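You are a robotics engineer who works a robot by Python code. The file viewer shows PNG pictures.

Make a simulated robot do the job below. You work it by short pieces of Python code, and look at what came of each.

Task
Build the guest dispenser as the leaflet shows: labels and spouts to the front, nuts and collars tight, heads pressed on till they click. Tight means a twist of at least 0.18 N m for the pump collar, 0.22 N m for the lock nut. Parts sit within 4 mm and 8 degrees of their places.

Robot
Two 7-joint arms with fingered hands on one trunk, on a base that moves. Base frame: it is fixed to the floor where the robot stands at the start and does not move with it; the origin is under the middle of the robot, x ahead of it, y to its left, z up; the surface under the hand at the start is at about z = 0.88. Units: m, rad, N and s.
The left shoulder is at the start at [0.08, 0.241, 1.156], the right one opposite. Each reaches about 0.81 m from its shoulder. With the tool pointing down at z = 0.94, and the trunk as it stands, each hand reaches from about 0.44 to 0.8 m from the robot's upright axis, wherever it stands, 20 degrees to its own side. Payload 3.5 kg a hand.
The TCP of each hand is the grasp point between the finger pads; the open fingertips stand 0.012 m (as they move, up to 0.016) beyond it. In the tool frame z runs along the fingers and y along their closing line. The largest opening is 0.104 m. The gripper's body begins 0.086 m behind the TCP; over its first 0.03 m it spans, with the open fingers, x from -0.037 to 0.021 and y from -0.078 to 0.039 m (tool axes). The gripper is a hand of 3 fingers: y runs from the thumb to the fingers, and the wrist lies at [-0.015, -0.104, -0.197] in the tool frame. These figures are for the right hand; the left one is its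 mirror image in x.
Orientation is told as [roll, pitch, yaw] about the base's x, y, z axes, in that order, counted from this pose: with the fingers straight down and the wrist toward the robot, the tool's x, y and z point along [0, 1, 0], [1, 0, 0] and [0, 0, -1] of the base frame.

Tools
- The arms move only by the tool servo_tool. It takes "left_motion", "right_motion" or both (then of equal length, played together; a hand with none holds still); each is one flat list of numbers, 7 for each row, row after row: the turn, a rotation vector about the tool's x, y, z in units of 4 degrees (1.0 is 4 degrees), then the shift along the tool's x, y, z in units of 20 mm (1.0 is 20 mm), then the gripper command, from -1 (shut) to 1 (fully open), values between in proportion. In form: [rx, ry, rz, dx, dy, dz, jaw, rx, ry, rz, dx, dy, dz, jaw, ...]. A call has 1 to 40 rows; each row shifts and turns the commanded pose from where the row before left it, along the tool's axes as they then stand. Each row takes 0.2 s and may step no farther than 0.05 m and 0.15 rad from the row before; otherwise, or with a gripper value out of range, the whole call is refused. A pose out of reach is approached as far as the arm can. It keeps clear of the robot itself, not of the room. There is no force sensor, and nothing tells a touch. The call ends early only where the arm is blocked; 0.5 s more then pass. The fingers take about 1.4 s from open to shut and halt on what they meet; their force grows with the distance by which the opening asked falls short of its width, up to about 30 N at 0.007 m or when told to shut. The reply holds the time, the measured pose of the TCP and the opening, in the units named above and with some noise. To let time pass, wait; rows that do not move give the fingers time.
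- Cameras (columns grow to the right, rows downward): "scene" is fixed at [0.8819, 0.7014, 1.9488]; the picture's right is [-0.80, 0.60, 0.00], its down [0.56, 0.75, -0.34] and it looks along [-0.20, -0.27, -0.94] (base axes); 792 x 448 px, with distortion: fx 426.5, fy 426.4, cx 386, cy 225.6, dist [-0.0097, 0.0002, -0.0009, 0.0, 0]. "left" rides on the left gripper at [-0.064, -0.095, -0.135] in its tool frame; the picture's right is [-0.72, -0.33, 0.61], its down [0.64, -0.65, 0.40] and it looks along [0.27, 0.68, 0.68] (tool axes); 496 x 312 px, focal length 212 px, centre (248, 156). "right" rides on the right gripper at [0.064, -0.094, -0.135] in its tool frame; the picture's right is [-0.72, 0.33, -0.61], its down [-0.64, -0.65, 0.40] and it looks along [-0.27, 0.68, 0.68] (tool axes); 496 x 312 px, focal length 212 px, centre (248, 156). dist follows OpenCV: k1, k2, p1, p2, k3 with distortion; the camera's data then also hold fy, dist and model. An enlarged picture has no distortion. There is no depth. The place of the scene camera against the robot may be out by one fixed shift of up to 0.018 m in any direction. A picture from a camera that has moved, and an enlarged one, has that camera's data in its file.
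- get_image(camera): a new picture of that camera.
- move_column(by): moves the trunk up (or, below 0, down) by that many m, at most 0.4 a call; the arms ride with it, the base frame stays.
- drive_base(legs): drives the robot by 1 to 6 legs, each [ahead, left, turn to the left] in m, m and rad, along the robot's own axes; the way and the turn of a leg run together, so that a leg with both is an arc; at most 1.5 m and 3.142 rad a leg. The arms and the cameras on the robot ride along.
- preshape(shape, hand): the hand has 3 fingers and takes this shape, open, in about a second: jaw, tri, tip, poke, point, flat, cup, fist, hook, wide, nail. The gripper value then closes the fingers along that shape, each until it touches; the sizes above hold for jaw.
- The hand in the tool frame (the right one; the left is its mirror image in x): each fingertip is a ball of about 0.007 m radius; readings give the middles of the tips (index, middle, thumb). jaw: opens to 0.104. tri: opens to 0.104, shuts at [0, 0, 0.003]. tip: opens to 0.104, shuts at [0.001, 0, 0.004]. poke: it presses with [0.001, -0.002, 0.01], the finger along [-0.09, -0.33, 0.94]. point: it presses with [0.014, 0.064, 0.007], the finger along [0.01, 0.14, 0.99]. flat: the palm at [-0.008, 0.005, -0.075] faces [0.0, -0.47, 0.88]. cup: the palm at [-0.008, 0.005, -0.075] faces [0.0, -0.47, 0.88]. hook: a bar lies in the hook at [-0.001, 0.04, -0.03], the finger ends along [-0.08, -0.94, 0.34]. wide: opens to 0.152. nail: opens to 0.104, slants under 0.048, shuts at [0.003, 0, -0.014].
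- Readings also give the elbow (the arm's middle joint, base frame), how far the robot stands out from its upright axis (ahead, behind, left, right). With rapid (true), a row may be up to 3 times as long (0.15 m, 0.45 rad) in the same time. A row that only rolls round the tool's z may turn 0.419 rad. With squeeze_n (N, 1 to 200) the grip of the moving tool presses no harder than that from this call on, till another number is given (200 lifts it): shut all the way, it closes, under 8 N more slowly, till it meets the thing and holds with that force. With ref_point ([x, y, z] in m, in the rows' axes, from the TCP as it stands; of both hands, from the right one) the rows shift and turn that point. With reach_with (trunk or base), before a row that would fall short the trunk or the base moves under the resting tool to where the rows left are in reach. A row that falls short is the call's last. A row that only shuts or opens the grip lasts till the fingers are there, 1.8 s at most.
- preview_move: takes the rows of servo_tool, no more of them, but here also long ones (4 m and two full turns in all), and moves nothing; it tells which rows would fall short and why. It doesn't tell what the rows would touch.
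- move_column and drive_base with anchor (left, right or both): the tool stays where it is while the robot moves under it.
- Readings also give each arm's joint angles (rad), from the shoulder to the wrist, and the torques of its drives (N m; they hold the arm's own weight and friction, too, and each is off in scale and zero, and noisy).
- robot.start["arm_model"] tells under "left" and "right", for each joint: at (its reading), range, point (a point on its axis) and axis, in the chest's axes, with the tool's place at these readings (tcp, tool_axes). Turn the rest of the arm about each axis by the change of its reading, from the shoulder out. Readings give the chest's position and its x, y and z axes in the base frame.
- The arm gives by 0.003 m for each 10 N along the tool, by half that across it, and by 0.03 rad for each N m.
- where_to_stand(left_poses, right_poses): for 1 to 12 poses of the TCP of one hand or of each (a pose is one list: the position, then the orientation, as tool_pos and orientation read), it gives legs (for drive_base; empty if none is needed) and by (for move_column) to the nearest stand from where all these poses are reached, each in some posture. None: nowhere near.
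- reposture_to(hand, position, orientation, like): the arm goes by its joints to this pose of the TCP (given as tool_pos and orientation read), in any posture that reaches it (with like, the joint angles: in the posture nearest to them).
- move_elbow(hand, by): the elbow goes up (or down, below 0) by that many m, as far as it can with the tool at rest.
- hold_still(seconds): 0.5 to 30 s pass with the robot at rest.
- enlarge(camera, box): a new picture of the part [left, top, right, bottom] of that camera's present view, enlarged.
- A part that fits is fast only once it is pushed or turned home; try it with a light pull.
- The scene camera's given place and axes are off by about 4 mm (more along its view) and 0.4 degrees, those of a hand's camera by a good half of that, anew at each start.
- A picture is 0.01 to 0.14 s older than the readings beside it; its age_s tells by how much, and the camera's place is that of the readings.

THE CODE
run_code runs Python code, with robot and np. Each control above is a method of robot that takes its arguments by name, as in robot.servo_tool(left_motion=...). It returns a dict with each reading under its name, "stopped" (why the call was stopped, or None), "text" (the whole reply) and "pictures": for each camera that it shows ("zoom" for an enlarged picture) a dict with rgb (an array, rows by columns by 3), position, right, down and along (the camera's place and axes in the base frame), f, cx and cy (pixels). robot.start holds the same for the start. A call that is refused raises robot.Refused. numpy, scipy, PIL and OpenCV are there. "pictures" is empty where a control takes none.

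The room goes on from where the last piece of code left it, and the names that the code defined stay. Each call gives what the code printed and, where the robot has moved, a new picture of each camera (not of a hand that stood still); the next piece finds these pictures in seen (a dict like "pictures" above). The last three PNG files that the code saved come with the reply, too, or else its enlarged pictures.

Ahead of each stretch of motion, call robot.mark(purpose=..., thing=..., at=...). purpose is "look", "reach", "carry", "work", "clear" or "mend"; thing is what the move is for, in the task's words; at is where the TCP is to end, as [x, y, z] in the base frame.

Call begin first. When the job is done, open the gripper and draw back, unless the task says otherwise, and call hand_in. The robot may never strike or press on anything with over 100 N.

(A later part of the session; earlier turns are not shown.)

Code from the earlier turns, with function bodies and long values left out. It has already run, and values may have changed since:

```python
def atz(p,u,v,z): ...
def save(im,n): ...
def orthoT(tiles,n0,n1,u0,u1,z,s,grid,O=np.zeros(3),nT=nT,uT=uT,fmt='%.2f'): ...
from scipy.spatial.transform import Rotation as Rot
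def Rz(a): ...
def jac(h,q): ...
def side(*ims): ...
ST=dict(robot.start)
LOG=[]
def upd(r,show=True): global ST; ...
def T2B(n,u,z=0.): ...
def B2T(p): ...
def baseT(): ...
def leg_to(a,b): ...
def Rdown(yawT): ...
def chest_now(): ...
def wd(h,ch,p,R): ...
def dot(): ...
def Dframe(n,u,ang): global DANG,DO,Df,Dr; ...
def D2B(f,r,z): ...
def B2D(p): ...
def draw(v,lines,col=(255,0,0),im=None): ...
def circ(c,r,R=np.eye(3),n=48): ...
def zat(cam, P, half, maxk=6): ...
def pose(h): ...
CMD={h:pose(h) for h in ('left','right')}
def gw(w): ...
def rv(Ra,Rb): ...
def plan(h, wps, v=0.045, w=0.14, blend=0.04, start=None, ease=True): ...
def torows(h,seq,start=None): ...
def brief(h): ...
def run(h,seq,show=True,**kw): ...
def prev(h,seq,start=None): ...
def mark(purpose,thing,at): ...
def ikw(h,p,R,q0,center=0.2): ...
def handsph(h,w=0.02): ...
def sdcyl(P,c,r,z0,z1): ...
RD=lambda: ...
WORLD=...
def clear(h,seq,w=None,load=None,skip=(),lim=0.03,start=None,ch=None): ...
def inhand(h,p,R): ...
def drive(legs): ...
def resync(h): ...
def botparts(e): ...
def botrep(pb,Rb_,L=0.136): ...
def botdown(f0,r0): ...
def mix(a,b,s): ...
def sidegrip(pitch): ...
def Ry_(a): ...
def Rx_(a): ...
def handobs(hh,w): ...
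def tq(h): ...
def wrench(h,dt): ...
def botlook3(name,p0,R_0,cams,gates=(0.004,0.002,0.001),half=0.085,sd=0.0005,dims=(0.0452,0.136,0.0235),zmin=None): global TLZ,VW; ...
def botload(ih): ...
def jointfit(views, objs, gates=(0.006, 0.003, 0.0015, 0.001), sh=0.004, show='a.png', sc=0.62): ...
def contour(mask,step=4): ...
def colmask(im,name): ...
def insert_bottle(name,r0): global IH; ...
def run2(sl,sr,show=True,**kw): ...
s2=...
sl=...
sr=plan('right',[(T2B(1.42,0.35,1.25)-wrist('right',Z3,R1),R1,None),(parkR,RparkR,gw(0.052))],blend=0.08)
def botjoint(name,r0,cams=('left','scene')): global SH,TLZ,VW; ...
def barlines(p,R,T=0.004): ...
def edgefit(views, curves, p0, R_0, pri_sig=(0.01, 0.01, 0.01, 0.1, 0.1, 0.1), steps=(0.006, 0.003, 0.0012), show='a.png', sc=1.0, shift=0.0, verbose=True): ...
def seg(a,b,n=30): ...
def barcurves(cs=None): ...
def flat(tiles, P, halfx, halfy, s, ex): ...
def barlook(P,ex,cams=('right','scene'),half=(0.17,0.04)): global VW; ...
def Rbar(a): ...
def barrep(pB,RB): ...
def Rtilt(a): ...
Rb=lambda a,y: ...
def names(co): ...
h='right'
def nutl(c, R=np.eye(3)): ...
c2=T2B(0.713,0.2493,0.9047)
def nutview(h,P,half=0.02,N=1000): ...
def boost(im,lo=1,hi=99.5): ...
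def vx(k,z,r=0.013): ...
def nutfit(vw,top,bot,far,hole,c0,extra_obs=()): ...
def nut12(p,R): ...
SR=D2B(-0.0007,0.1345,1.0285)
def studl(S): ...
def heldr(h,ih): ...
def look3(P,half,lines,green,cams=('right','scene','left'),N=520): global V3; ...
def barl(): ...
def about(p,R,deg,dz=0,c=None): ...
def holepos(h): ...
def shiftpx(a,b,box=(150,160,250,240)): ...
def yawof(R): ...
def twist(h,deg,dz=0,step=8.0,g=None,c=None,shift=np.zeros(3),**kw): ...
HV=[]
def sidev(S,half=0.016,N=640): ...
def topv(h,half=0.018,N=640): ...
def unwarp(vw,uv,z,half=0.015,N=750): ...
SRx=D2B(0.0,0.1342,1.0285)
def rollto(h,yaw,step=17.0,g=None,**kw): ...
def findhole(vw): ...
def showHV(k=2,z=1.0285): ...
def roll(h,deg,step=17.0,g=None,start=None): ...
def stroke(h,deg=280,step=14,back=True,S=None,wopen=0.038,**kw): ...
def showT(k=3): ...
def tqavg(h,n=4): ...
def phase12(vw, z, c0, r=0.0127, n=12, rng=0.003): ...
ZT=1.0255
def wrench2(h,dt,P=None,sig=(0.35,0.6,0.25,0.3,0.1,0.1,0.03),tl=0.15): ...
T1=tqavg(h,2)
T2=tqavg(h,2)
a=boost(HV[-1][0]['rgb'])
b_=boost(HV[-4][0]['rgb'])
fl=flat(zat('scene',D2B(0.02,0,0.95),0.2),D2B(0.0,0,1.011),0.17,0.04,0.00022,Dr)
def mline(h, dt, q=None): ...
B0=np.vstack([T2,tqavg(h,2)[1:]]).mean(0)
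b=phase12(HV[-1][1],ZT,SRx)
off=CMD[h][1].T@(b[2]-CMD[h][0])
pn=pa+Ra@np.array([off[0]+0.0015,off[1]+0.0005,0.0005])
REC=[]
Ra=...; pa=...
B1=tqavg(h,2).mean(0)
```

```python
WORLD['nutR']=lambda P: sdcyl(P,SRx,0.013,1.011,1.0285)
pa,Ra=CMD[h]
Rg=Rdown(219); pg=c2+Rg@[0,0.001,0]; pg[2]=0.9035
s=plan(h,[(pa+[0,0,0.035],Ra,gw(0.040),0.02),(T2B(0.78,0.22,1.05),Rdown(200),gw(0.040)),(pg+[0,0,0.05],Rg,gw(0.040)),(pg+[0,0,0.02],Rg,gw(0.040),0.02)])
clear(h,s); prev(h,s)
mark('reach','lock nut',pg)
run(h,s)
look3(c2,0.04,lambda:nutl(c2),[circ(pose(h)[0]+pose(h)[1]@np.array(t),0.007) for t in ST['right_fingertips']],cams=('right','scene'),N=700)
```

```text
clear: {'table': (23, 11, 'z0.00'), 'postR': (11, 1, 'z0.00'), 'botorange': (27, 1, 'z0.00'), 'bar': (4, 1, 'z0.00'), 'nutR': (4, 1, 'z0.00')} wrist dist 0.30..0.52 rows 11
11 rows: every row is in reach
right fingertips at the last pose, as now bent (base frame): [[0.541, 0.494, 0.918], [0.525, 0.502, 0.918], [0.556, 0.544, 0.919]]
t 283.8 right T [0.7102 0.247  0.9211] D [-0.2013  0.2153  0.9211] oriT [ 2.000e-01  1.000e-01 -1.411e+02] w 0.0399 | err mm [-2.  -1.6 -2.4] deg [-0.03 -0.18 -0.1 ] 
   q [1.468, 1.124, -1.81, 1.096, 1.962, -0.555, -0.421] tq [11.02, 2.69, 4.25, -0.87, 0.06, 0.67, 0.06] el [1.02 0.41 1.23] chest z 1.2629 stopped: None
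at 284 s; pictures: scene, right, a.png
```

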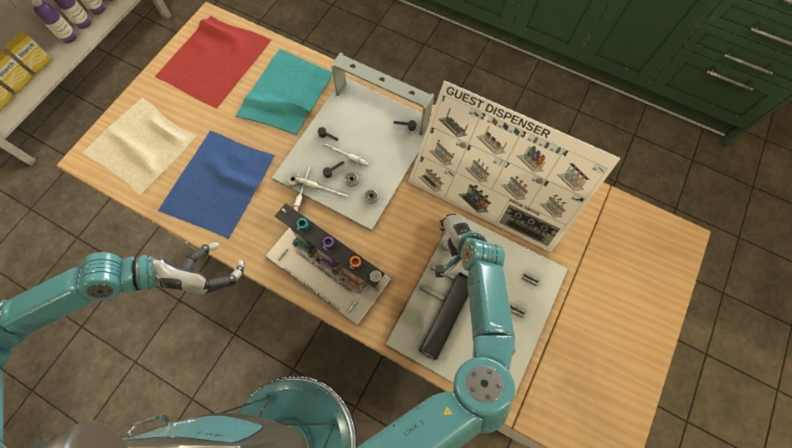

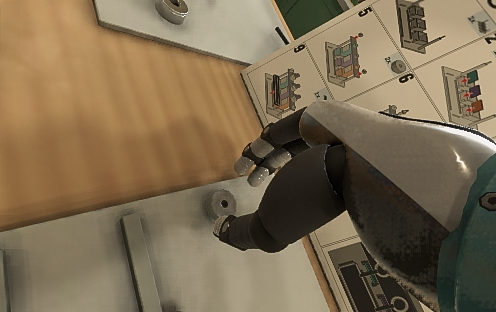

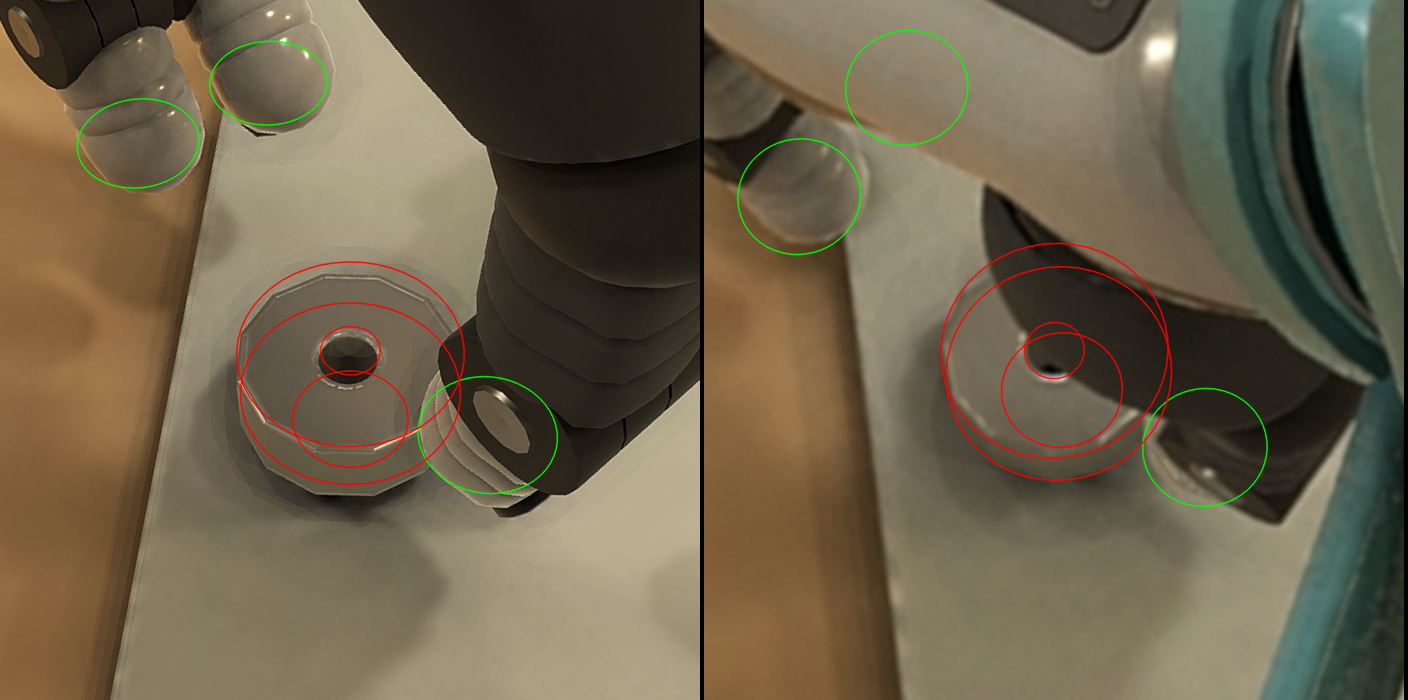

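```python
resync(h)
pg=c2+Rg@[0,0.0005,0]; pg[2]=0.9032
mark('reach','lock nut',pg)
run(h,plan(h,[(pg,Rg,gw(0.033),0.008)]))
run(h,[(*CMD[h],gw(0.027)),(*CMD[h],gw(0.0225)),(*CMD[h],gw(0.0185))],squeeze_n=30); print(ST['right_fingertips'])
vn=nutview(h,c2+[0,0,-0.002],0.021,780); save(boost(vn['rgb']),'a.png')
```

```text
tcp vs cam [-0.4 -0.5  0.7] [0.14 0.02 0.02]
t 284.9 right T [0.7127 0.2495 0.9049] D [-0.1991  0.2181  0.9049] oriT [  -0.3   -0.2 -140.8] w 0.0308 | err mm [0.1 0.5 1.7] deg [-0.03  0.33  0.19] 
   q [1.419, 1.117, -1.796, 1.086, 1.977, -0.518, -0.45] tq [11.09, 3.46, 4.29, -1.07, 0.11, 0.61, 0.02] el [1.02 0.41 1.22] chest z 1.2629 stopped: None
t 286.5 right T [0.7127 0.2494 0.9044] D [-0.1991  0.218   0.9044] oriT [  -0.3   -0.2 -140.8] w 0.0209 | err mm [0.1 0.4 1.2] deg [-0.03  0.33  0.19] 
   q [1.417, 1.115, -1.794, 1.084, 1.979, -0.518, -0.452] tq [10.69, 3.86, 3.87, -1.26, 0.07, 0.42, 0.03] el [1.02 0.41 1.22] chest z 1.2629 stopped: None
[[0.0085, 0.0173, 0.0032], [-0.0088, 0.0173, 0.0024], [0.001, -0.0146, 0.002]]
at 286 s; pictures: scene, right, a.png
```

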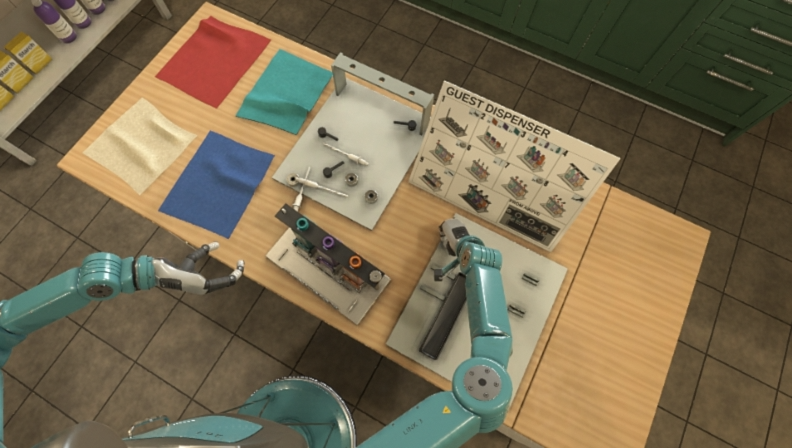

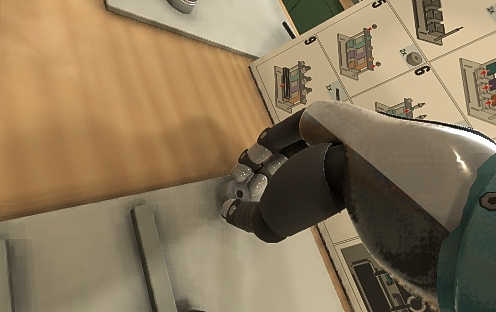

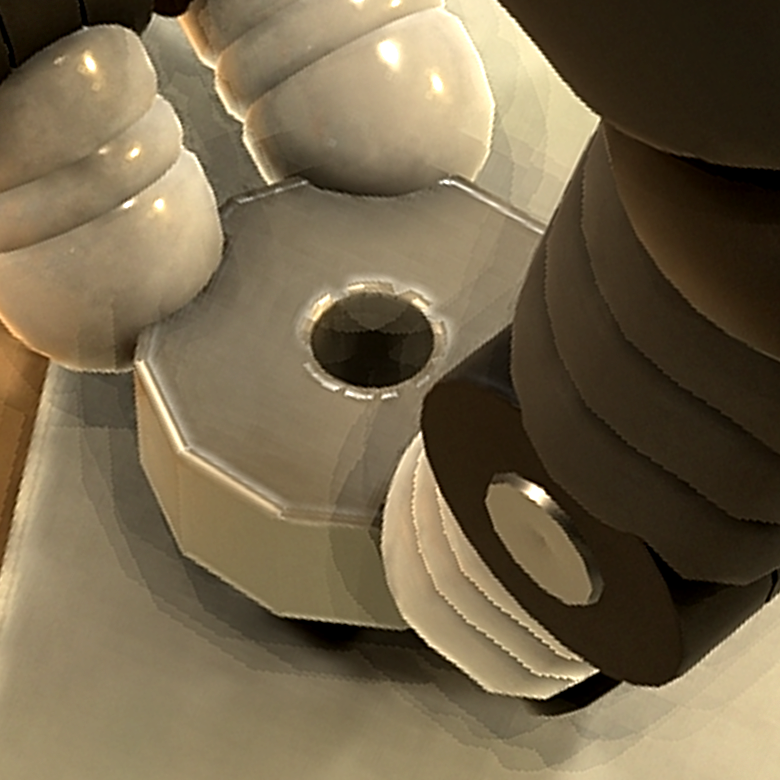

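```python
pN,RN=nutfit(vn,{0:(137,362),1:(181,453),2:(281,517)},{0:(139,465),1:(183,553),2:(277,617)},{-2:(228,200),-3:(305,176),-4:(452,177)},(372,339),c2)
IH=inhand(h,pN,RN)
SLx=D2B(0.0,-0.1362,1.0285)
pa,Ra=CMD[h]
Rs=Rdown(288); bo=IH[0]-IH[1][:,2]*0.015
pt=SLx+[0,0,0.006]-Rs@bo
s=plan(h,[(pa+[0,0,0.03],Ra,None,0.02),(T2B(0.76,0.19,1.06),Rdown(235),None),(T2B(0.83,-0.05,1.085),Rdown(270),None),(pt+[0,0,0.025],Rdown(286),None),(pt,Rs,None,0.01)])
clear(h,s,w=0.021,load=np.array([[0,0,0.002,0.013]])); prev(h,s)
st=(pt-[0,0,0.02],Rs); clear(h,roll(h,-145,start=st),w=0.021,start=st,lim=0.06)
save(draw(vn,nut12(pN,RN),im=boost(vn['rgb'])),'a.png')
```

```text
fit mm [ 0.73 -2.99 -0.82] deg [ 0.76 -3.13  3.45] extra [0.26] sd [0.13 1.38 1.68] [1.21 1.07 0.57] res [-1.3  1.1  0.   0.7  1.  -0.2 -1.5  0.  -0.5 -0.   1.  -1.1 -1.5  0.7
  5.  -1.2 -1.6  0.9 -0.5 -0.8  0.9]
in tool: centre [-0.66  2.51 -0.68] axis [-0.055 -0.01  -0.998] tilt 3.2 T [0.7102 0.2479 0.9039]
clear: {'table': (2, 1, 'load'), 'postL': (-1, 16, 'load'), 'botteal': (26, 16, 'z0.00'), 'bar': (23, 16, 'load')} wrist dist 0.47..0.54 rows 16
16 rows: every row is in reach
right fingertips at the last pose, as now bent (base frame): [[0.858, 0.24, 1.046], [0.844, 0.228, 1.046], [0.831, 0.257, 1.047]]
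clear: {'postL': (3, 8, 'z0.00'), 'botteal': (12, 3, 'z-0.01'), 'lefthand': (60, 5, 'z-0.14'), 'bar': (7, 1, 'z0.00')} wrist dist 0.46..0.54 rows 10
at 286 s; pictures: scene, a.png
```

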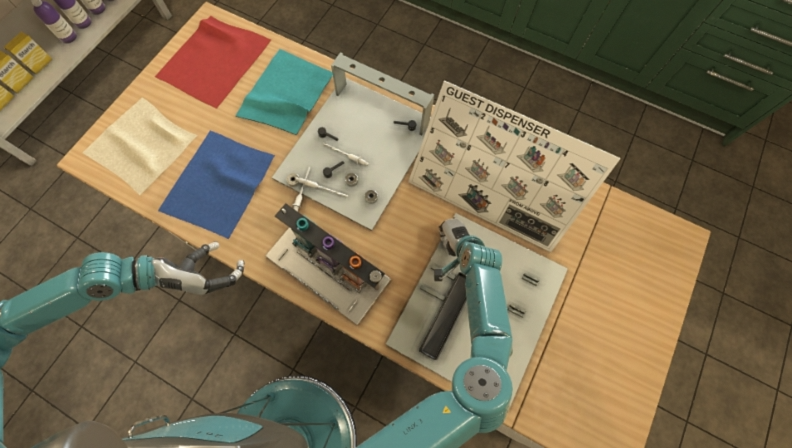

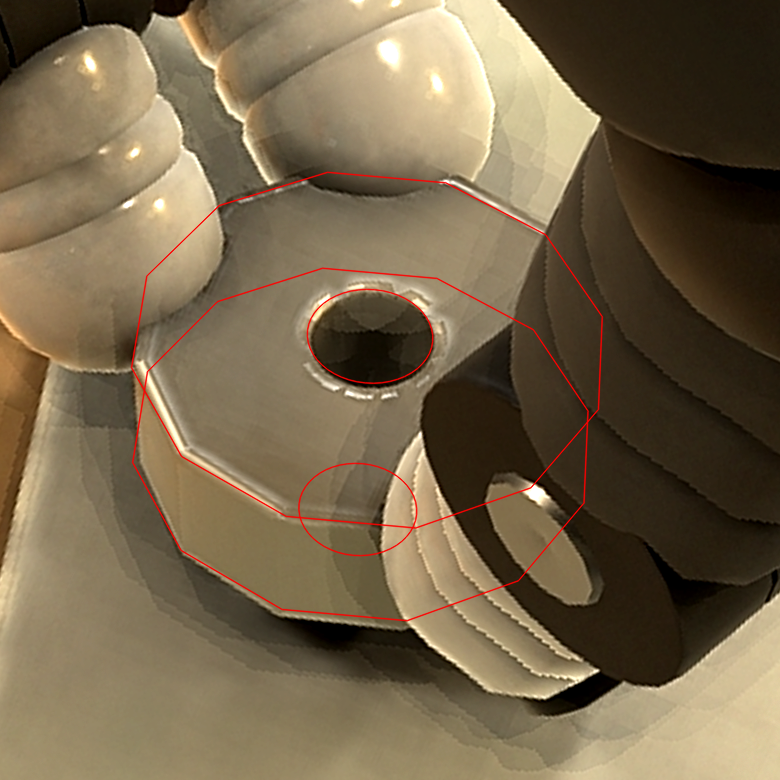

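```python
axn=Rs@IH[1][:,2]; Rs=Rot.from_rotvec(np.cross(axn,[0,0,1])*0.7).as_matrix()@Rs
pt=SLx+[0,0,0.006]-Rs@bo
s=plan(h,[(pa+[0,0,0.03],Ra,None,0.02),(T2B(0.76,0.19,1.06),Rdown(235),None),(T2B(0.83,-0.05,1.085),Rdown(270),None),(pt+[0,0,0.025],Rs,None),(pt,Rs,None,0.01)])
mark('carry','lock nut',pt)
run(h,s); print(ST['right_fingertips'])
look3(SLx+[0,0,0.006],0.026,lambda:nut12(*heldr(h,IH)),studl(SLx))
p_,R_=heldr(h,IH); print(B2D(p_).round(4),B2D(p_-R_[:,2]*0.015).round(4))
for c in V3: print(c,(RD().T@V3[c]['right']).round(2),(RD().T@V3[c]['along']).round(2))
```

```text
t 290.3 right T [ 0.866  -0.123   1.0483] D [ 0.0018 -0.131   1.0483] oriT [ -2.6   0.5 -71.9] w 0.0184 | err mm [ 2.9  2.3 -0.5] deg [-0.17  0.33  0.07] 
   q [1.656, 0.438, -1.623, 1.047, 2.066, -1.07, -0.937] tq [15.41, 0.24, 4.49, -0.15, 0.2, 0.49, 0.04] el [0.98 0.21 1.26] chest z 1.2621 stopped: None
[[0.0089, 0.0155, 0.0036], [-0.009, 0.0173, 0.0039], [-0.0004, -0.0174, 0.0028]]
[ 0.003  -0.1328  1.0489] [ 0.0032 -0.1328  1.0339]
right [-0.98  0.2   0.  ] [-0.12 -0.63 -0.77]
scene [ 0.    0.91 -0.41] [-0.16 -0.41 -0.9 ]
left [0.31 0.95 0.  ] [-0.94  0.3  -0.16]
at 290 s; pictures: scene, right, a.png
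```

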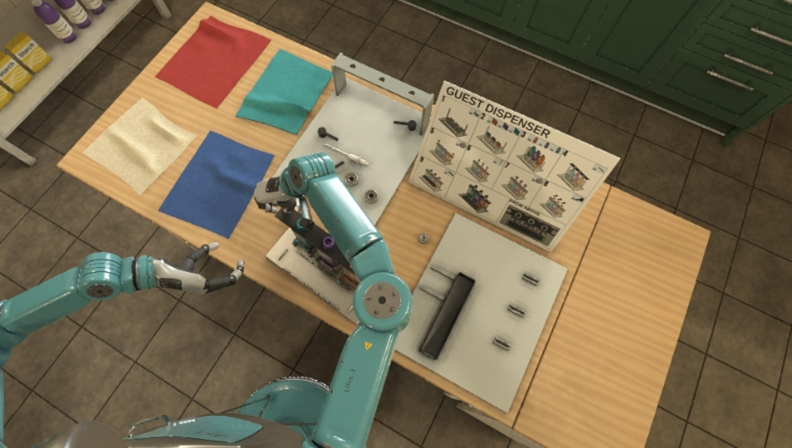

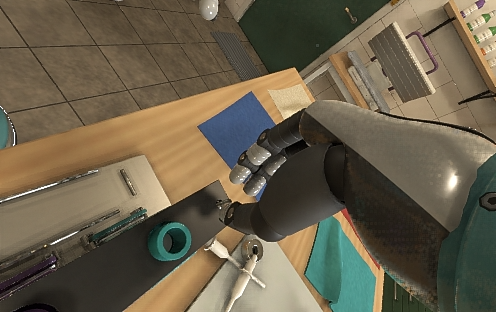

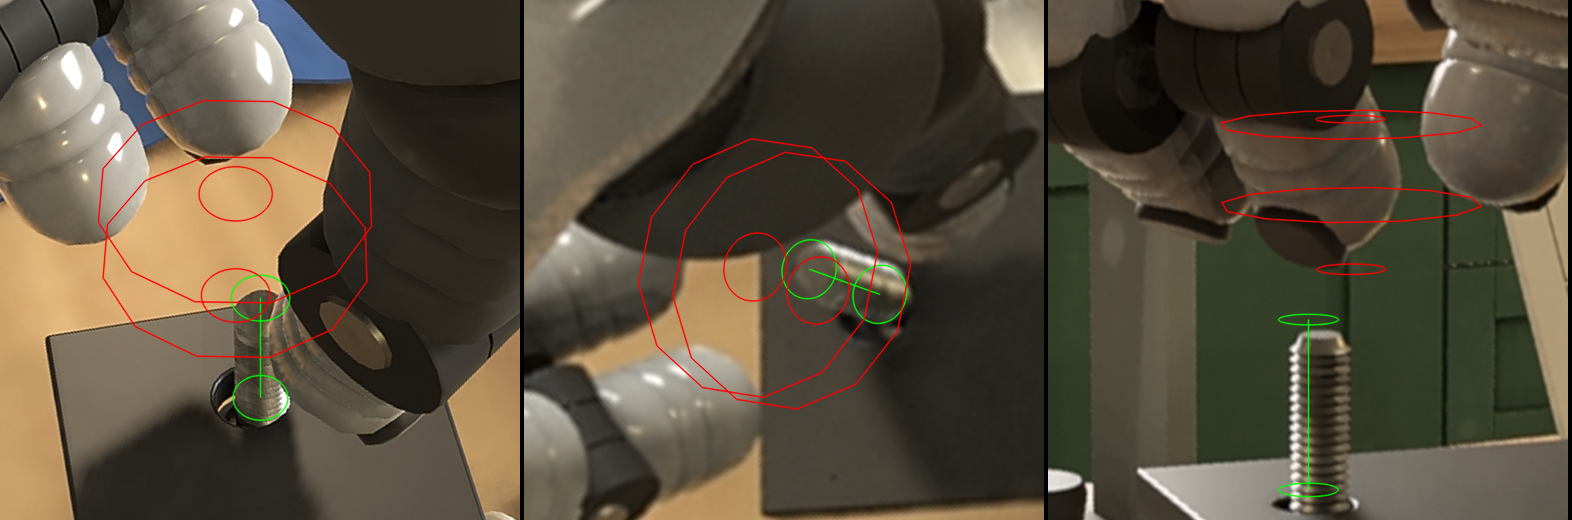

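```python
sp=robot.get_image(camera='scene')['pictures']['scene']
Pn=atz(sp,423,238,0.895); print(B2T(Pn))
t=zat('scene',Pn,0.04); print(B2T(Pn))
n0,u0=B2T(Pn)[:2]
im=orthoT(t,round(n0,2)-0.04,round(n0,2)+0.04,round(u0,2)-0.04,round(u0,2)+0.04,0.899,0.0001,0.01)
save(im,'a.png')
```

```text
[0.74283232 0.19002139 0.895     ]
[0.74283232 0.19002139 0.895     ]
at 290 s; pictures: a.png
```

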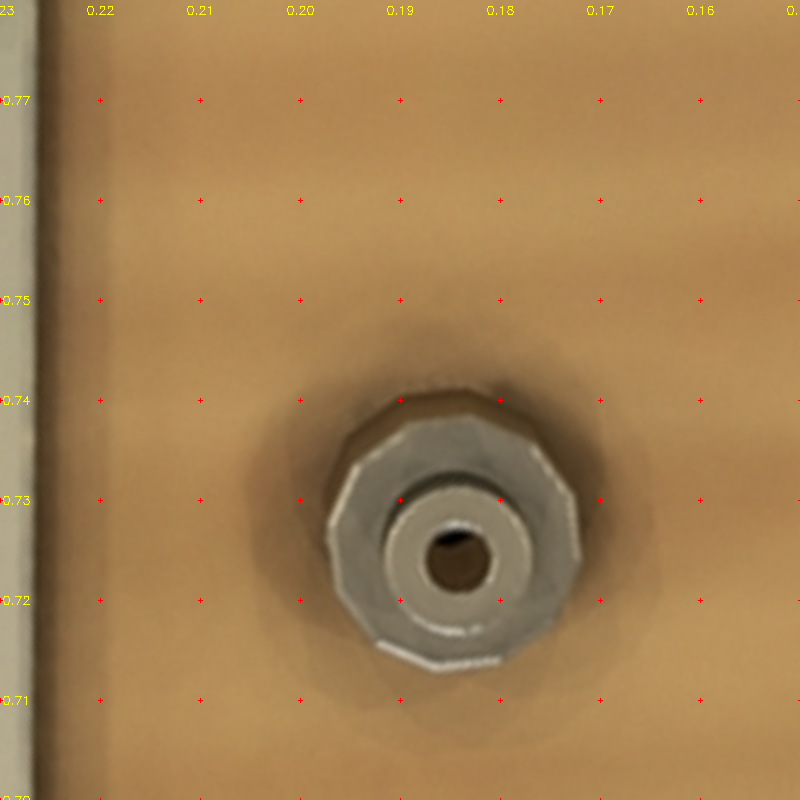

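```python
print(baseT(), ST['stands out']); brief('left')
G=(1.322,-0.07,160); a=baseT(); print(leg_to(a,G))
def ride(a,b,dz,K=12):
    best={}
    for hh in ('left','right'):
        p,R=pose(hh); S=handsph(hh,ST[hh+'_grip_width']); P=B2T_(p+S[:,:3]@R.T); rad=S[:,3]
        el=B2T(np.array(ST[hh+'_elbow'])); wr=P[-9]
        P=np.vstack([P]+[el+(wr-el)*s for s in (0,0.33,0.66)]); rad=np.r_[rad,0.06,0.055,0.05]
        for s in np.linspace(0,1,K):
            Q=Rz((b[2]-a[2])*s); X=(P-[a[0],a[1],0])@Q.T+[a[0]+(b[0]-a[0])*s,a[1]+(b[1]-a[1])*s,dz]
            XB=np.array([T2B(*x) for x in X])
            for k,f in WORLD.items():
                if k=='lefthand': continue
                d=(f(XB)-rad).min()
                if d<best.get((hh,k),(1,))[0]: best[(hh,k)]=(round(d,3),round(s,2))
    print({k:v for k,v in best.items() if v[0]<0.07})
B2T_=lambda X: np.array([B2T(x) for x in X])
ride(a,G,0.05)
```

```text
(np.float64(1.4401295143080748), np.float64(0.06284665479393649), np.float64(-151.868517857582)) [0.638, 0.24, 0.492, 0.408]
t 290.3 left T [ 1.0244 -0.1505  1.0789] D [ 0.1625 -0.1375  1.0789] oriT [62.  -1.1 81. ] w 0.059 | err mm [ 2.8  2.2 -1.1] deg [-0.01 -0.2  -0.04] 
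   q [1.084, 0.724, -1.138, 2.012, 1.529, -0.604, -1.595] tq [10.42, 1.87, 7.7, 1.43, 0.43, 0.48, 0.03] el [ 1.4  -0.43  1.14] chest z 1.2621 stopped: None
[0.13107131659356366, 0.12786345576258257, -0.8400528372500485]
{('right', 'postL'): (np.float64(0.053), np.float64(0.0)), ('right', 'botteal'): (np.float64(0.066), np.float64(0.0))}
at 290 s; pictures: none, as the robot has not moved
```

```python
def column(by):
    old={hh:pose(hh) for hh in CMD}; r=upd(robot.move_column(by=by),False)
    for hh in CMD:
        p,R=pose(hh); dR=R@old[hh][1].T; CMD[hh]=(CMD[hh][0]+(p-old[hh][0]),dR@CMD[hh][1])
    print('chest z',ST['chest position'],r['stopped'])
NF=T2B(0.7243,0.1842,0.898)
mark('mend','lock nut',NF+[0,0,0.2])
column(0.05)
drive([leg_to(baseT(),G)])
WORLD.pop('lefthand',None)
brief('left'); brief('right')
```

```text
chest z [1.2709, 0.6371, 1.3094] None
base [ 1.3270e+00 -7.0000e-02 -1.9908e+02] None
t 294.2 left T [0.8838 0.0852 1.13  ] D [-0.0079  0.0777  1.13  ] oriT [62.  -1.1 33.9] w 0.059 | err mm [ 1.5 -6.5  0.3] deg [-0.1  -0.16  0.13] 
   q [0.887, 0.621, -0.897, 1.965, 1.48, -0.792, -1.66] tq [10.17, 2.03, 6.99, 1.94, 0.51, 0.5, 0.01] el [ 0.96 -0.37  1.15] chest z 1.3107 stopped: None
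t 294.2 right T [0.7972 0.2197 1.0983] D [-0.1114  0.1996  1.0983] oriT [  -2.6    0.5 -118.5] w 0.0184 | err mm [ 0.7 -5.  -0.4] deg [0.13 0.47 0.24] 
   q [1.316, 0.281, -0.85, 0.941, 1.421, -1.438, -0.932] tq [16.1, -1.06, 3.36, 3.36, 0.24, 0.35, 0.01] el [1.11 0.32 1.24] chest z 1.3107 stopped: None
at 294 s; pictures: scene, right, left
```

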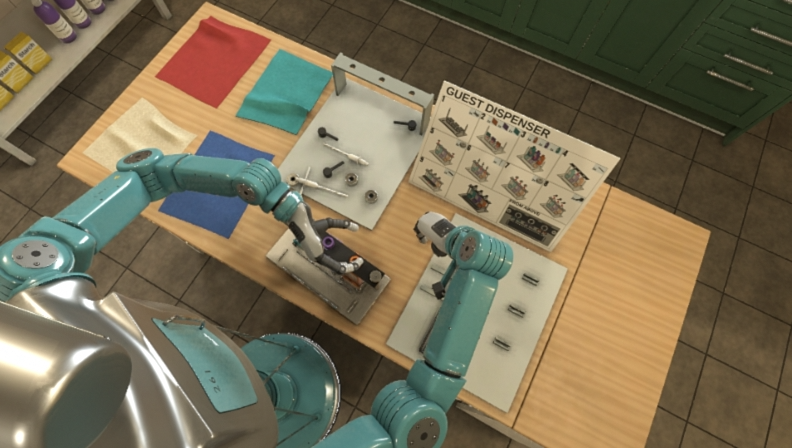

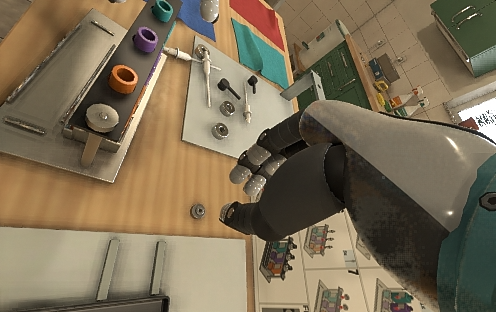

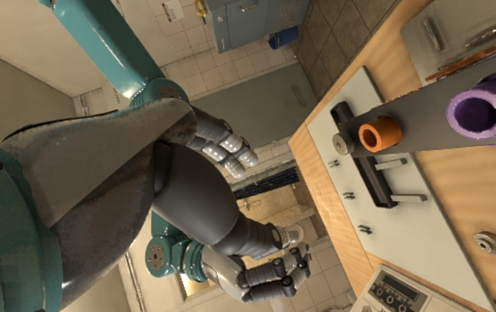

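```python
resync('left'); resync('right')
print([ (k,np.round(B2T(chest_now()[0]+chest_now()[1]@np.array([0.02,s_*0.2405,0])),3)) for k,s_ in (('L',1),('R',-1))])
RNG={hh:np.array(robot.start['arm_model'][hh]['range']) for hh in ('left','right')}
def margin(hh,q): return np.minimum(q-RNG[hh][:,0],RNG[hh][:,1]-q)
def dirT(az,el=0): return Rz(24.5)@np.array([np.cos(np.radians(az))*np.cos(np.radians(el)),np.sin(np.radians(az))*np.cos(np.radians(el)),np.sin(np.radians(el))])
def frame(z,y): z=z/np.linalg.norm(z); y=y-z*(y@z); y/=np.linalg.norm(y); return np.array([np.cross(y,z),y,z]).T
def hoposes(az,el,psi,sg):
    a=dirT(az,el); fw=dirT(az-90); up=np.cross(fw,a); up*=np.sign(up[2])
    yR=np.cos(np.radians(psi))*fw+np.sin(np.radians(psi))*up; ps2=psi+sg*90; yL=np.cos(np.radians(ps2))*fw+np.sin(np.radians(ps2))*up
    return frame(a,yR),frame(-a,yL)
def mind(hh,p,R,w,el=None,skip=()):
    S=handsph(hh,w); P=p+S[:,:3]@R.T; r=S[:,3]
    if el is not None:
        wr=p+R@np.array([0.015 if hh=='left' else -0.015,-0.104,-0.197]); e=T2B(*el); P=np.vstack([P]+[e+(wr-e)*s for s in (0,0.25,0.5,0.75)]); r=np.r_[r,0.06,0.055,0.05,0.05]
    d={k:(f(P)-r).min() for k,f in WORLD.items() if k not in skip}; k=min(d,key=d.get); return round(d[k],3),k
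res=[]
for P in (T2B(0.75,0.08,1.02),T2B(0.75,0.10,1.06)):
  for az in (230,250,270):
    for el in (-15,0,15):
      for psi,sg in ((45,-1),(-45,1),(0,1),(0,-1),(90,-1),(-90,1)):
        RR,RL=hoposes(az,el,psi,sg); o=[]
        for hh,R in (('right',RR),('left',RL)):
            q,e,elb=ikw(hh,P,R,np.array(ST[hh+'_joint angles'])); o.append((e,margin(hh,q).min(),mind(hh,P,R,0.03,elb),q.round(1),elb.round(2),np.degrees(np.linalg.norm(rv(R,CMD[hh][1] if hh=='left' else Rdown(193))))))
        if max(o[0][0],o[1][0])<0.002 and min(o[0][2][0],o[1][2][0])>0.03: res.append((min(o[0][1],o[1][1]),B2T(P).round(2),az,el,psi,sg,o))
res.sort(key=lambda x:-x[0])
for r_ in res[:12]: print(round(r_[0],2),r_[1:6],[(x[2],x[3],x[4],round(x[5])) for x in r_[6]])
```

```text
tcp vs cam [ 1.4 -1.7  0.2] [ 0.15  0.   -0.03]
tcp vs cam [-1.  -0.6 -1.6] [-0.03  0.04  0.08]
[('L', array([ 1.206, -0.287,  1.309])), ('R', array([1.364, 0.167, 1.31 ]))]
0.52 (array([0.75, 0.1 , 1.06]), 230, 15, -90, 1) [((np.float64(0.033), 'bar'), array([ 1.4,  0.4, -1.9,  1.2, -0. ,  0.4, -1.8]), array([1.14, 0.35, 1.23]), 158), ((np.float64(0.05), 'postL'), array([ 1. ,  0.1, -0.4,  0.6,  1.7, -1.1, -0.2]), array([ 0.96, -0.23,  1.15]), 154)]
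0.33 (array([0.75, 0.08, 1.02]), 270, -15, 0, -1) [((np.float64(0.058), 'bar'), array([ 1. , -0.1, -0.2,  0.4,  1.6, -1.1, -0.3]), array([1.11, 0.23, 1.15]), 76), ((np.float64(0.04), 'bar'), array([ 1.2,  0.5, -1.8,  1.1, -0.1,  0.5, -1.9]), array([ 0.92, -0.33,  1.2 ]), 106)]
0.3 (array([0.75, 0.1 , 1.06]), 250, -15, 45, -1) [((np.float64(0.04), 'nutR'), array([ 0.8, -0.1,  0. ,  0.6,  1.8, -1.1, -1.1]), array([1.14, 0.21, 1.11]), 76), ((np.float64(0.035), 'postL'), array([ 1. ,  0.4, -1.2,  1. , -0.6,  0.6, -2.4]), array([ 0.95, -0.31,  1.14]), 150)]
0.05 (array([0.75, 0.1 , 1.06]), 250, -15, 0, -1) [((np.float64(0.049), 'nutR'), array([ 0.7,  0.2, -0.6,  1.3,  1.4, -0.5,  0.5]), array([1.19, 0.28, 1.09]), 81), ((np.float64(0.094), 'postL'), array([ 1.4,  0.1, -2.5,  0.4,  0.6,  1.3, -2. ]), array([ 0.93, -0.21,  1.22]), 114)]
at 294 s; pictures: none, as the robot has not moved
```

```python
import time
res=[]; ch=chest_now(); t_=time.time()
for P in (T2B(0.76,0.09,1.03),T2B(0.78,0.09,1.10),T2B(0.76,0.13,1.06),T2B(0.76,0.05,1.08)):
  for az in (240,255,270,285):
    for el in (-30,-15,0,15):
      for psi,sg in ((0,-1),(20,-1),(-20,-1),(40,-1),(-40,-1),(-70,1),(-90,1),(-50,1)):
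        RR,RL=hoposes(az,el,psi,sg); o=[]
        if wd('right',ch,P,RR)>0.555 or wd('left',ch,P,RL)>0.555: continue
        if min(mind('right',P,RR,0.03)[0],mind('left',P,RL,0.03)[0])<0.035: continue
        for hh,R in (('right',RR),('left',RL)):
            q,e,elb=ikw(hh,P,R,np.array(ST[hh+'_joint angles'])); o.append((e,margin(hh,q).min(),mind(hh,P,R,0.03,elb),q.round(1),elb.round(2),np.degrees(np.linalg.norm(rv(R,CMD[hh][1] if hh=='left' else Rdown(193))))))
        if max(o[0][0],o[1][0])<0.002 and min(o[0][2][0],o[1][2][0])>0.035: res.append((min(o[0][1],o[1][1]),B2T(P).round(2),az,el,psi,sg,o))
print(len(res),time.time()-t_)
res.sort(key=lambda x:-min(x[0],0.45)*300+x[6][0][5]+x[6][1][5])
for r_ in res[:14]: print(round(r_[0],2),r_[1:6],[(float(x[2][0]),x[3].tolist(),x[4].tolist(),round(x[5])) for x in r_[6]])
```

```text
27 3.2523069381713867
0.6 (array([0.78, 0.09, 1.1 ]), 270, -30, -20, -1) [(0.103, [1.0, 0.3, -0.8, 1.3, 1.3, -1.0, 0.9], [1.15, 0.32, 1.16], 68), (0.047, [1.4, 0.5, -2.0, 1.1, 0.4, 0.9, -1.9], [0.91, -0.32, 1.23], 94)]
0.55 (array([0.76, 0.05, 1.08]), 270, -30, -20, -1) [(0.104, [1.0, 0.2, -0.9, 1.2, 1.3, -0.9, 0.9], [1.13, 0.29, 1.16], 68), (0.054, [1.4, 0.5, -2.0, 1.0, 0.4, 1.0, -1.9], [0.92, -0.32, 1.23], 94)]
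0.56 (array([0.76, 0.05, 1.08]), 270, -30, 0, -1) [(0.092, [1.0, 0.2, -0.7, 1.1, 1.5, -0.8, 0.4], [1.14, 0.28, 1.14], 61), (0.038, [1.1, 0.7, -1.5, 1.2, -0.0, 0.6, -2.0], [0.94, -0.37, 1.18], 108)]
0.77 (array([0.78, 0.09, 1.1 ]), 255, -30, 0, -1) [(0.094, [0.9, 0.4, -0.8, 1.5, 1.1, -0.7, 1.0], [1.18, 0.32, 1.12], 66), (0.068, [1.3, 0.5, -1.7, 1.0, 0.1, 1.0, -2.0], [0.92, -0.3, 1.21], 111)]
0.58 (array([0.78, 0.09, 1.1 ]), 270, -15, 0, -1) [(0.093, [0.8, 0.2, -0.5, 1.1, 1.6, -1.0, 0.2], [1.16, 0.28, 1.11], 76), (0.059, [1.5, 0.6, -1.9, 1.5, -0.0, 0.3, -1.8], [0.91, -0.35, 1.27], 106)]
0.46 (array([0.76, 0.05, 1.08]), 270, -15, 0, -1) [(0.068, [0.9, 0.1, -0.5, 1.0, 1.6, -0.9, 0.1], [1.14, 0.25, 1.12], 76), (0.062, [1.4, 0.7, -1.9, 1.4, -0.0, 0.5, -1.8], [0.92, -0.37, 1.26], 106)]
0.71 (array([0.78, 0.09, 1.1 ]), 255, -30, 20, -1) [(0.089, [0.8, 0.3, -0.7, 1.4, 1.4, -0.7, 0.3], [1.19, 0.31, 1.1], 60), (0.043, [1.1, 0.6, -1.4, 1.2, -0.2, 0.7, -2.2], [0.94, -0.34, 1.17], 126)]
0.61 (array([0.76, 0.05, 1.08]), 255, -30, 20, -1) [(0.06, [0.8, 0.2, -0.7, 1.3, 1.4, -0.6, 0.2], [1.17, 0.28, 1.1], 60), (0.05, [1.0, 0.6, -1.4, 1.1, -0.2, 0.8, -2.3], [0.95, -0.35, 1.16], 126)]
0.46 (array([0.78, 0.09, 1.1 ]), 270, -15, 20, -1) [(0.087, [0.8, 0.1, -0.3, 0.9, 1.8, -1.1, -0.4], [1.15, 0.25, 1.11], 75), (0.052, [1.4, 0.7, -1.8, 1.6, -0.2, 0.0, -1.9], [0.92, -0.37, 1.24], 123)]
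0.56 (array([0.78, 0.09, 1.1 ]), 255, -15, 20, -1) [(0.063, [0.6, 0.2, -0.4, 1.3, 1.7, -0.7, -0.1], [1.2, 0.26, 1.07], 75), (0.079, [1.4, 0.6, -1.7, 1.3, -0.3, 0.5, -2.0], [0.92, -0.35, 1.24], 128)]
0.47 (array([0.76, 0.13, 1.06]), 255, -15, 20, -1) [(0.072, [0.7, 0.1, -0.2, 1.0, 1.7, -0.9, -0.4], [1.18, 0.25, 1.09], 75), (0.06, [1.3, 0.4, -1.6, 1.0, -0.3, 0.6, -2.1], [0.92, -0.29, 1.2], 128)]
0.51 (array([0.78, 0.09, 1.1 ]), 240, -30, 40, -1) [(0.068, [0.7, 0.3, -0.7, 1.5, 1.3, -0.4, 0.0], [1.21, 0.3, 1.08], 60), (0.04, [1.0, 0.4, -1.2, 0.9, -0.3, 0.9, -2.5], [0.95, -0.3, 1.15], 143)]
0.66 (array([0.78, 0.09, 1.1 ]), 240, -15, 20, -1) [(0.042, [0.6, 0.3, -0.7, 1.6, 1.1, -0.3, 0.6], [1.23, 0.29, 1.07], 78), (0.095, [1.5, 0.4, -1.9, 0.9, -0.0, 1.0, -2.2], [0.91, -0.29, 1.25], 133)]
0.3 (array([0.76, 0.09, 1.03]), 270, -15, -20, -1) [(0.068, [0.9, 0.1, -0.6, 0.8, 1.5, -1.0, 0.4], [1.14, 0.26, 1.13], 81), (0.056, [1.5, 0.4, -2.3, 0.9, 0.5, 0.9, -1.8], [0.91, -0.27, 1.25], 90)]
at 294 s; pictures: none, as the robot has not moved
```

```python
PH=T2B(0.76,0.06,1.075); RR,RL=hoposes(268,-18,-5,-1)
pl,Rl=CMD['left']
pw=PH-RL[:,2]*0.06
sl=plan('left',[(T2B(0.82,0.02,1.125),mix(Rl,RL,0.55),gw(0.05)),(pw,RL,gw(0.040))])
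clear('left',sl,lim=0.06); r=prev('left',sl)
Rg=Rdown(193); NF=T2B(0.7237,0.184,0.898); pg=NF+Rg@[-0.003,0,0]; pg[2]=0.877
sr=plan('right',[(pg+[0,0,0.07],Rg,gw(0.045)),(pg+[0,0,0.035],Rg,gw(0.036),0.02)])
clear('right',sr,lim=0.06); 
s2=plan('right',[(pg,Rg,None),(pg+[0,0,0.04],Rg,None),(T2B(0.75,0.15,1.03),mix(Rg,RR,0.6),None),(PH,RR,None)],start=sr[-1][:2])
clear('right',s2[4:],lim=0.06,start=s2[3][:2],w=0.02); r=prev('right',sr+s2)
# left: from the hand-over to the stud, and the screwing range there
for y0 in (200,230,260):
    s3=plan('left',[(PH,RL,None),(pw,RL,None),(T2B(0.82,-0.09,1.11),mix(RL,Rdown(y0),0.7),None),(SLx+[0,0,0.03],Rdown(y0),None)],start=sl[-1][:2],w=0.3,v=0.1,ease=False)
    r=robot.preview_move(left_motion=torows('left',sl[::2]+sl[-1:]+s3)); print(y0,r['text'][:200])
qL=np.array(ST['left_joint angles'])
for rng in (range(160,341,20),range(140,-61,-20)):
    q=np.array([1.1,1.1,-1.1,2.1,0.8,-1.4,-1.0])
    for y in rng:
        q,e,el=ikw('left',SLx,Rdown(y),q); print(y,'wd %.3f'%wd('left',chest_now(),SLx,Rdown(y)),round(e,3),q.round(2),el.round(2))
        if e>0.01: break
```

```text
Traceback (most recent call last):
  File "code150", line 4, in <module>
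    sl=plan('left',[(T2B(0.82,0.02,1.125),mix(Rl,RL,0.55),gw(0.05)),(pw,RL,gw(0.040))])
                                          ~~~^^^^^^^^^^^^
  File "code53", line 4, in mix
    def mix(a,b,s): return a[0]+(b[0]-a[0])*s, a[1]@Rot.from_rotvec(rv(a[1],b[1])*s).as_matrix()
                                                                    ~~^^^^^^^^^^^
  File "code21", line 6, in rv
    def rv(Ra,Rb): return Rot.from_matrix(Ra.T@Rb).as_rotvec()
                          ~~~~~~~~~~~~~~~^^^^^^^^^
ValueError: Expected `matrix` to have shape (3, 3) or (N, 3, 3), got ()
at 294 s; pictures: none, as the robot has not moved
```

```python
def mixR(A,B,s): return A@Rot.from_rotvec(rv(A,B)*s).as_matrix()
sl=plan('left',[(T2B(0.82,0.02,1.125),mixR(Rl,RL,0.55),gw(0.05)),(pw,RL,gw(0.040))])
clear('left',sl,lim=0.06); r=prev('left',sl)
Rg=Rdown(193); NF=T2B(0.7237,0.184,0.898); pg=NF+Rg@[-0.003,0,0]; pg[2]=0.877
sr=plan('right',[(pg+[0,0,0.07],Rg,gw(0.045)),(pg+[0,0,0.035],Rg,gw(0.036),0.02)])
clear('right',sr,lim=0.06); 
s2=plan('right',[(pg,Rg,None),(pg+[0,0,0.04],Rg,None),(T2B(0.75,0.15,1.03),mixR(Rg,RR,0.6),None),(PH,RR,None)],start=sr[-1][:2])
clear('right',s2[4:],lim=0.06,start=s2[3][:2],w=0.02); r=prev('right',sr+s2)
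for y0 in (200,230,260):
    s3=plan('left',[(PH,RL,None),(pw,RL,None),(T2B(0.82,-0.09,1.11),mixR(RL,Rdown(y0),0.7),None),(SLx+[0,0,0.03],Rdown(y0),None)],start=sl[-1][:2],w=0.3,v=0.1,ease=False)
    r=robot.preview_move(left_motion=torows('left',sl[::2]+sl[-1:]+s3)); print(y0,r['text'][:200])
for rng in (range(160,341,20),range(140,-61,-20)):
    q=np.array([1.1,1.1,-1.1,2.1,0.8,-1.4,-1.0])
    for y in rng:
        q,e,el=ikw('left',SLx,Rdown(y),q); print(y,'wd %.3f'%wd('left',chest_now(),SLx,Rdown(y)),round(e,3),q.round(2),el.round(2))
        if e>0.01: break
dot()
```

```text
clear: {'postL': (37, 12, 'z-0.10'), 'botpurple': (36, 11, 'z-0.04'), 'botteal': (23, 11, 'z-0.10'), 'bar': (27, 12, 'z-0.10')} wrist dist 0.37..0.50 rows 15
15 rows: left hand would fall short: row 9, 10, 11, 12, 13, 14, 15 (row 9: joint 7 at its end (1 is at the shoulder); short by 0.014 m and 0.14 rad; another posture of the arm reaches the last pose; with reach_with the robot looks for a place from which the rows are in reach)
left fingertips at the last pose, as now bent (base frame): [[0.678, 0.329, 1.022], [0.693, 0.335, 1.023], [0.689, 0.308, 1.092]]
clear: {'table': (12, 10, 'z0.00'), 'postR': (41, 10, 'z-0.14'), 'botorange': (53, 10, 'z-0.14'), 'bar': (39, 10, 'z-0.14'), 'strip': (44, 10, 'z-0.01'), 'nutR': (37, 10, 'z-0.14')} wrist dist 0.54..0.58 rows 10
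clear: {'table': (51, 1, 'z0.00')} wrist dist 0.53..0.57 rows 9
23 rows: every row is in reach
right fingertips at the last pose, as now bent (base frame): [[0.653, 0.358, 1.081], [0.651, 0.363, 1.064], [0.683, 0.373, 1.075]]
200 left hand would fall short: row 5, 6, 7, 8, 9, 10, 11, 12, 13, 14, 15, 16, 17, 18 (row 5: joint 7 at its end (1 is at the shoulder); short by 0.013 m and 0.157 rad; another posture of the arm reaches 
230 left hand would fall short: row 5, 6, 7, 8, 9, 10, 11, 12, 13, 14, 15, 16, 17 (row 5: joint 7 at its end (1 is at the shoulder); short by 0.013 m and 0.157 rad; another posture of the arm reaches the 
260 left hand would fall short: row 5, 6, 7, 8, 9, 10, 11, 12, 13, 14, 15, 16, 17 (row 5: joint 7 at its end (1 is at the shoulder); short by 0.013 m and 0.157 rad; another posture of the arm reaches the 
160 wd 0.285 0.0 [ 0.83  0.93 -1.    2.32  0.57 -1.53  1.15] [ 0.99 -0.45  1.18]
180 wd 0.291 0.0 [ 1.    0.83 -1.2   2.3   0.52 -1.78  1.55] [ 0.96 -0.42  1.19]
200 wd 0.311 0.0 [ 1.26  0.74 -1.48  2.22  0.69 -1.93  2.03] [ 0.93 -0.38  1.23]
220 wd 0.342 0.0 [ 1.49  0.62 -1.71  2.09  0.97 -1.96  2.47] [ 0.91 -0.35  1.27]
240 wd 0.377 0.0 [ 1.62  0.52 -1.84  1.93  1.25 -1.93  2.8 ] [ 0.9  -0.31  1.3 ]
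260 wd 0.412 0.012 [ 1.59  0.47 -1.79  1.73  1.41 -1.98  2.97] [ 0.9  -0.3   1.29]
140 wd 0.296 0.0 [ 0.8   1.03 -0.94  2.28  0.76 -1.25  0.76] [ 1.   -0.48  1.19]
120 wd 0.321 0.0 [ 0.86  1.09 -0.98  2.18  1.06 -1.04  0.3 ] [ 1.   -0.49  1.21]
100 wd 0.353 0.0 [ 0.89  1.07 -0.96  2.04  1.39 -1.03 -0.24] [ 1.   -0.48  1.21]
80 wd 0.389 0.0 [ 0.93  0.98 -0.94  1.88  1.63 -1.18 -0.71] [ 0.98 -0.46  1.2 ]
60 wd 0.423 0.0 [ 1.01  0.89 -0.99  1.72  1.78 -1.38 -1.09] [ 0.96 -0.43  1.2 ]
40 wd 0.452 0.0 [ 1.13  0.79 -1.11  1.57  1.87 -1.56 -1.41] [ 0.94 -0.4   1.21]
20 wd 0.473 0.0 [ 1.25  0.7  -1.25  1.44  1.91 -1.71 -1.71] [ 0.93 -0.37  1.23]
0 wd 0.486 0.0 [ 1.34  0.61 -1.39  1.36  1.92 -1.84 -2.  ] [ 0.92 -0.34  1.24]
-20 wd 0.490 0.0 [ 1.43  0.53 -1.52  1.34  1.89 -1.92 -2.27] [ 0.91 -0.32  1.26]
-40 wd 0.483 0.0 [ 1.5   0.47 -1.65  1.38  1.83 -1.96 -2.54] [ 0.91 -0.3   1.27]
-60 wd 0.467 0.0 [ 1.57  0.44 -1.77  1.48  1.76 -1.96 -2.79] [ 0.9  -0.29  1.29]
at 294 s; pictures: scene, dot.png
```

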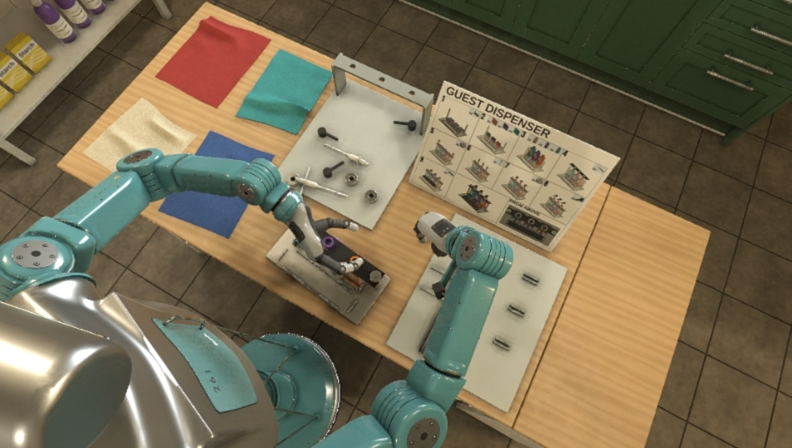

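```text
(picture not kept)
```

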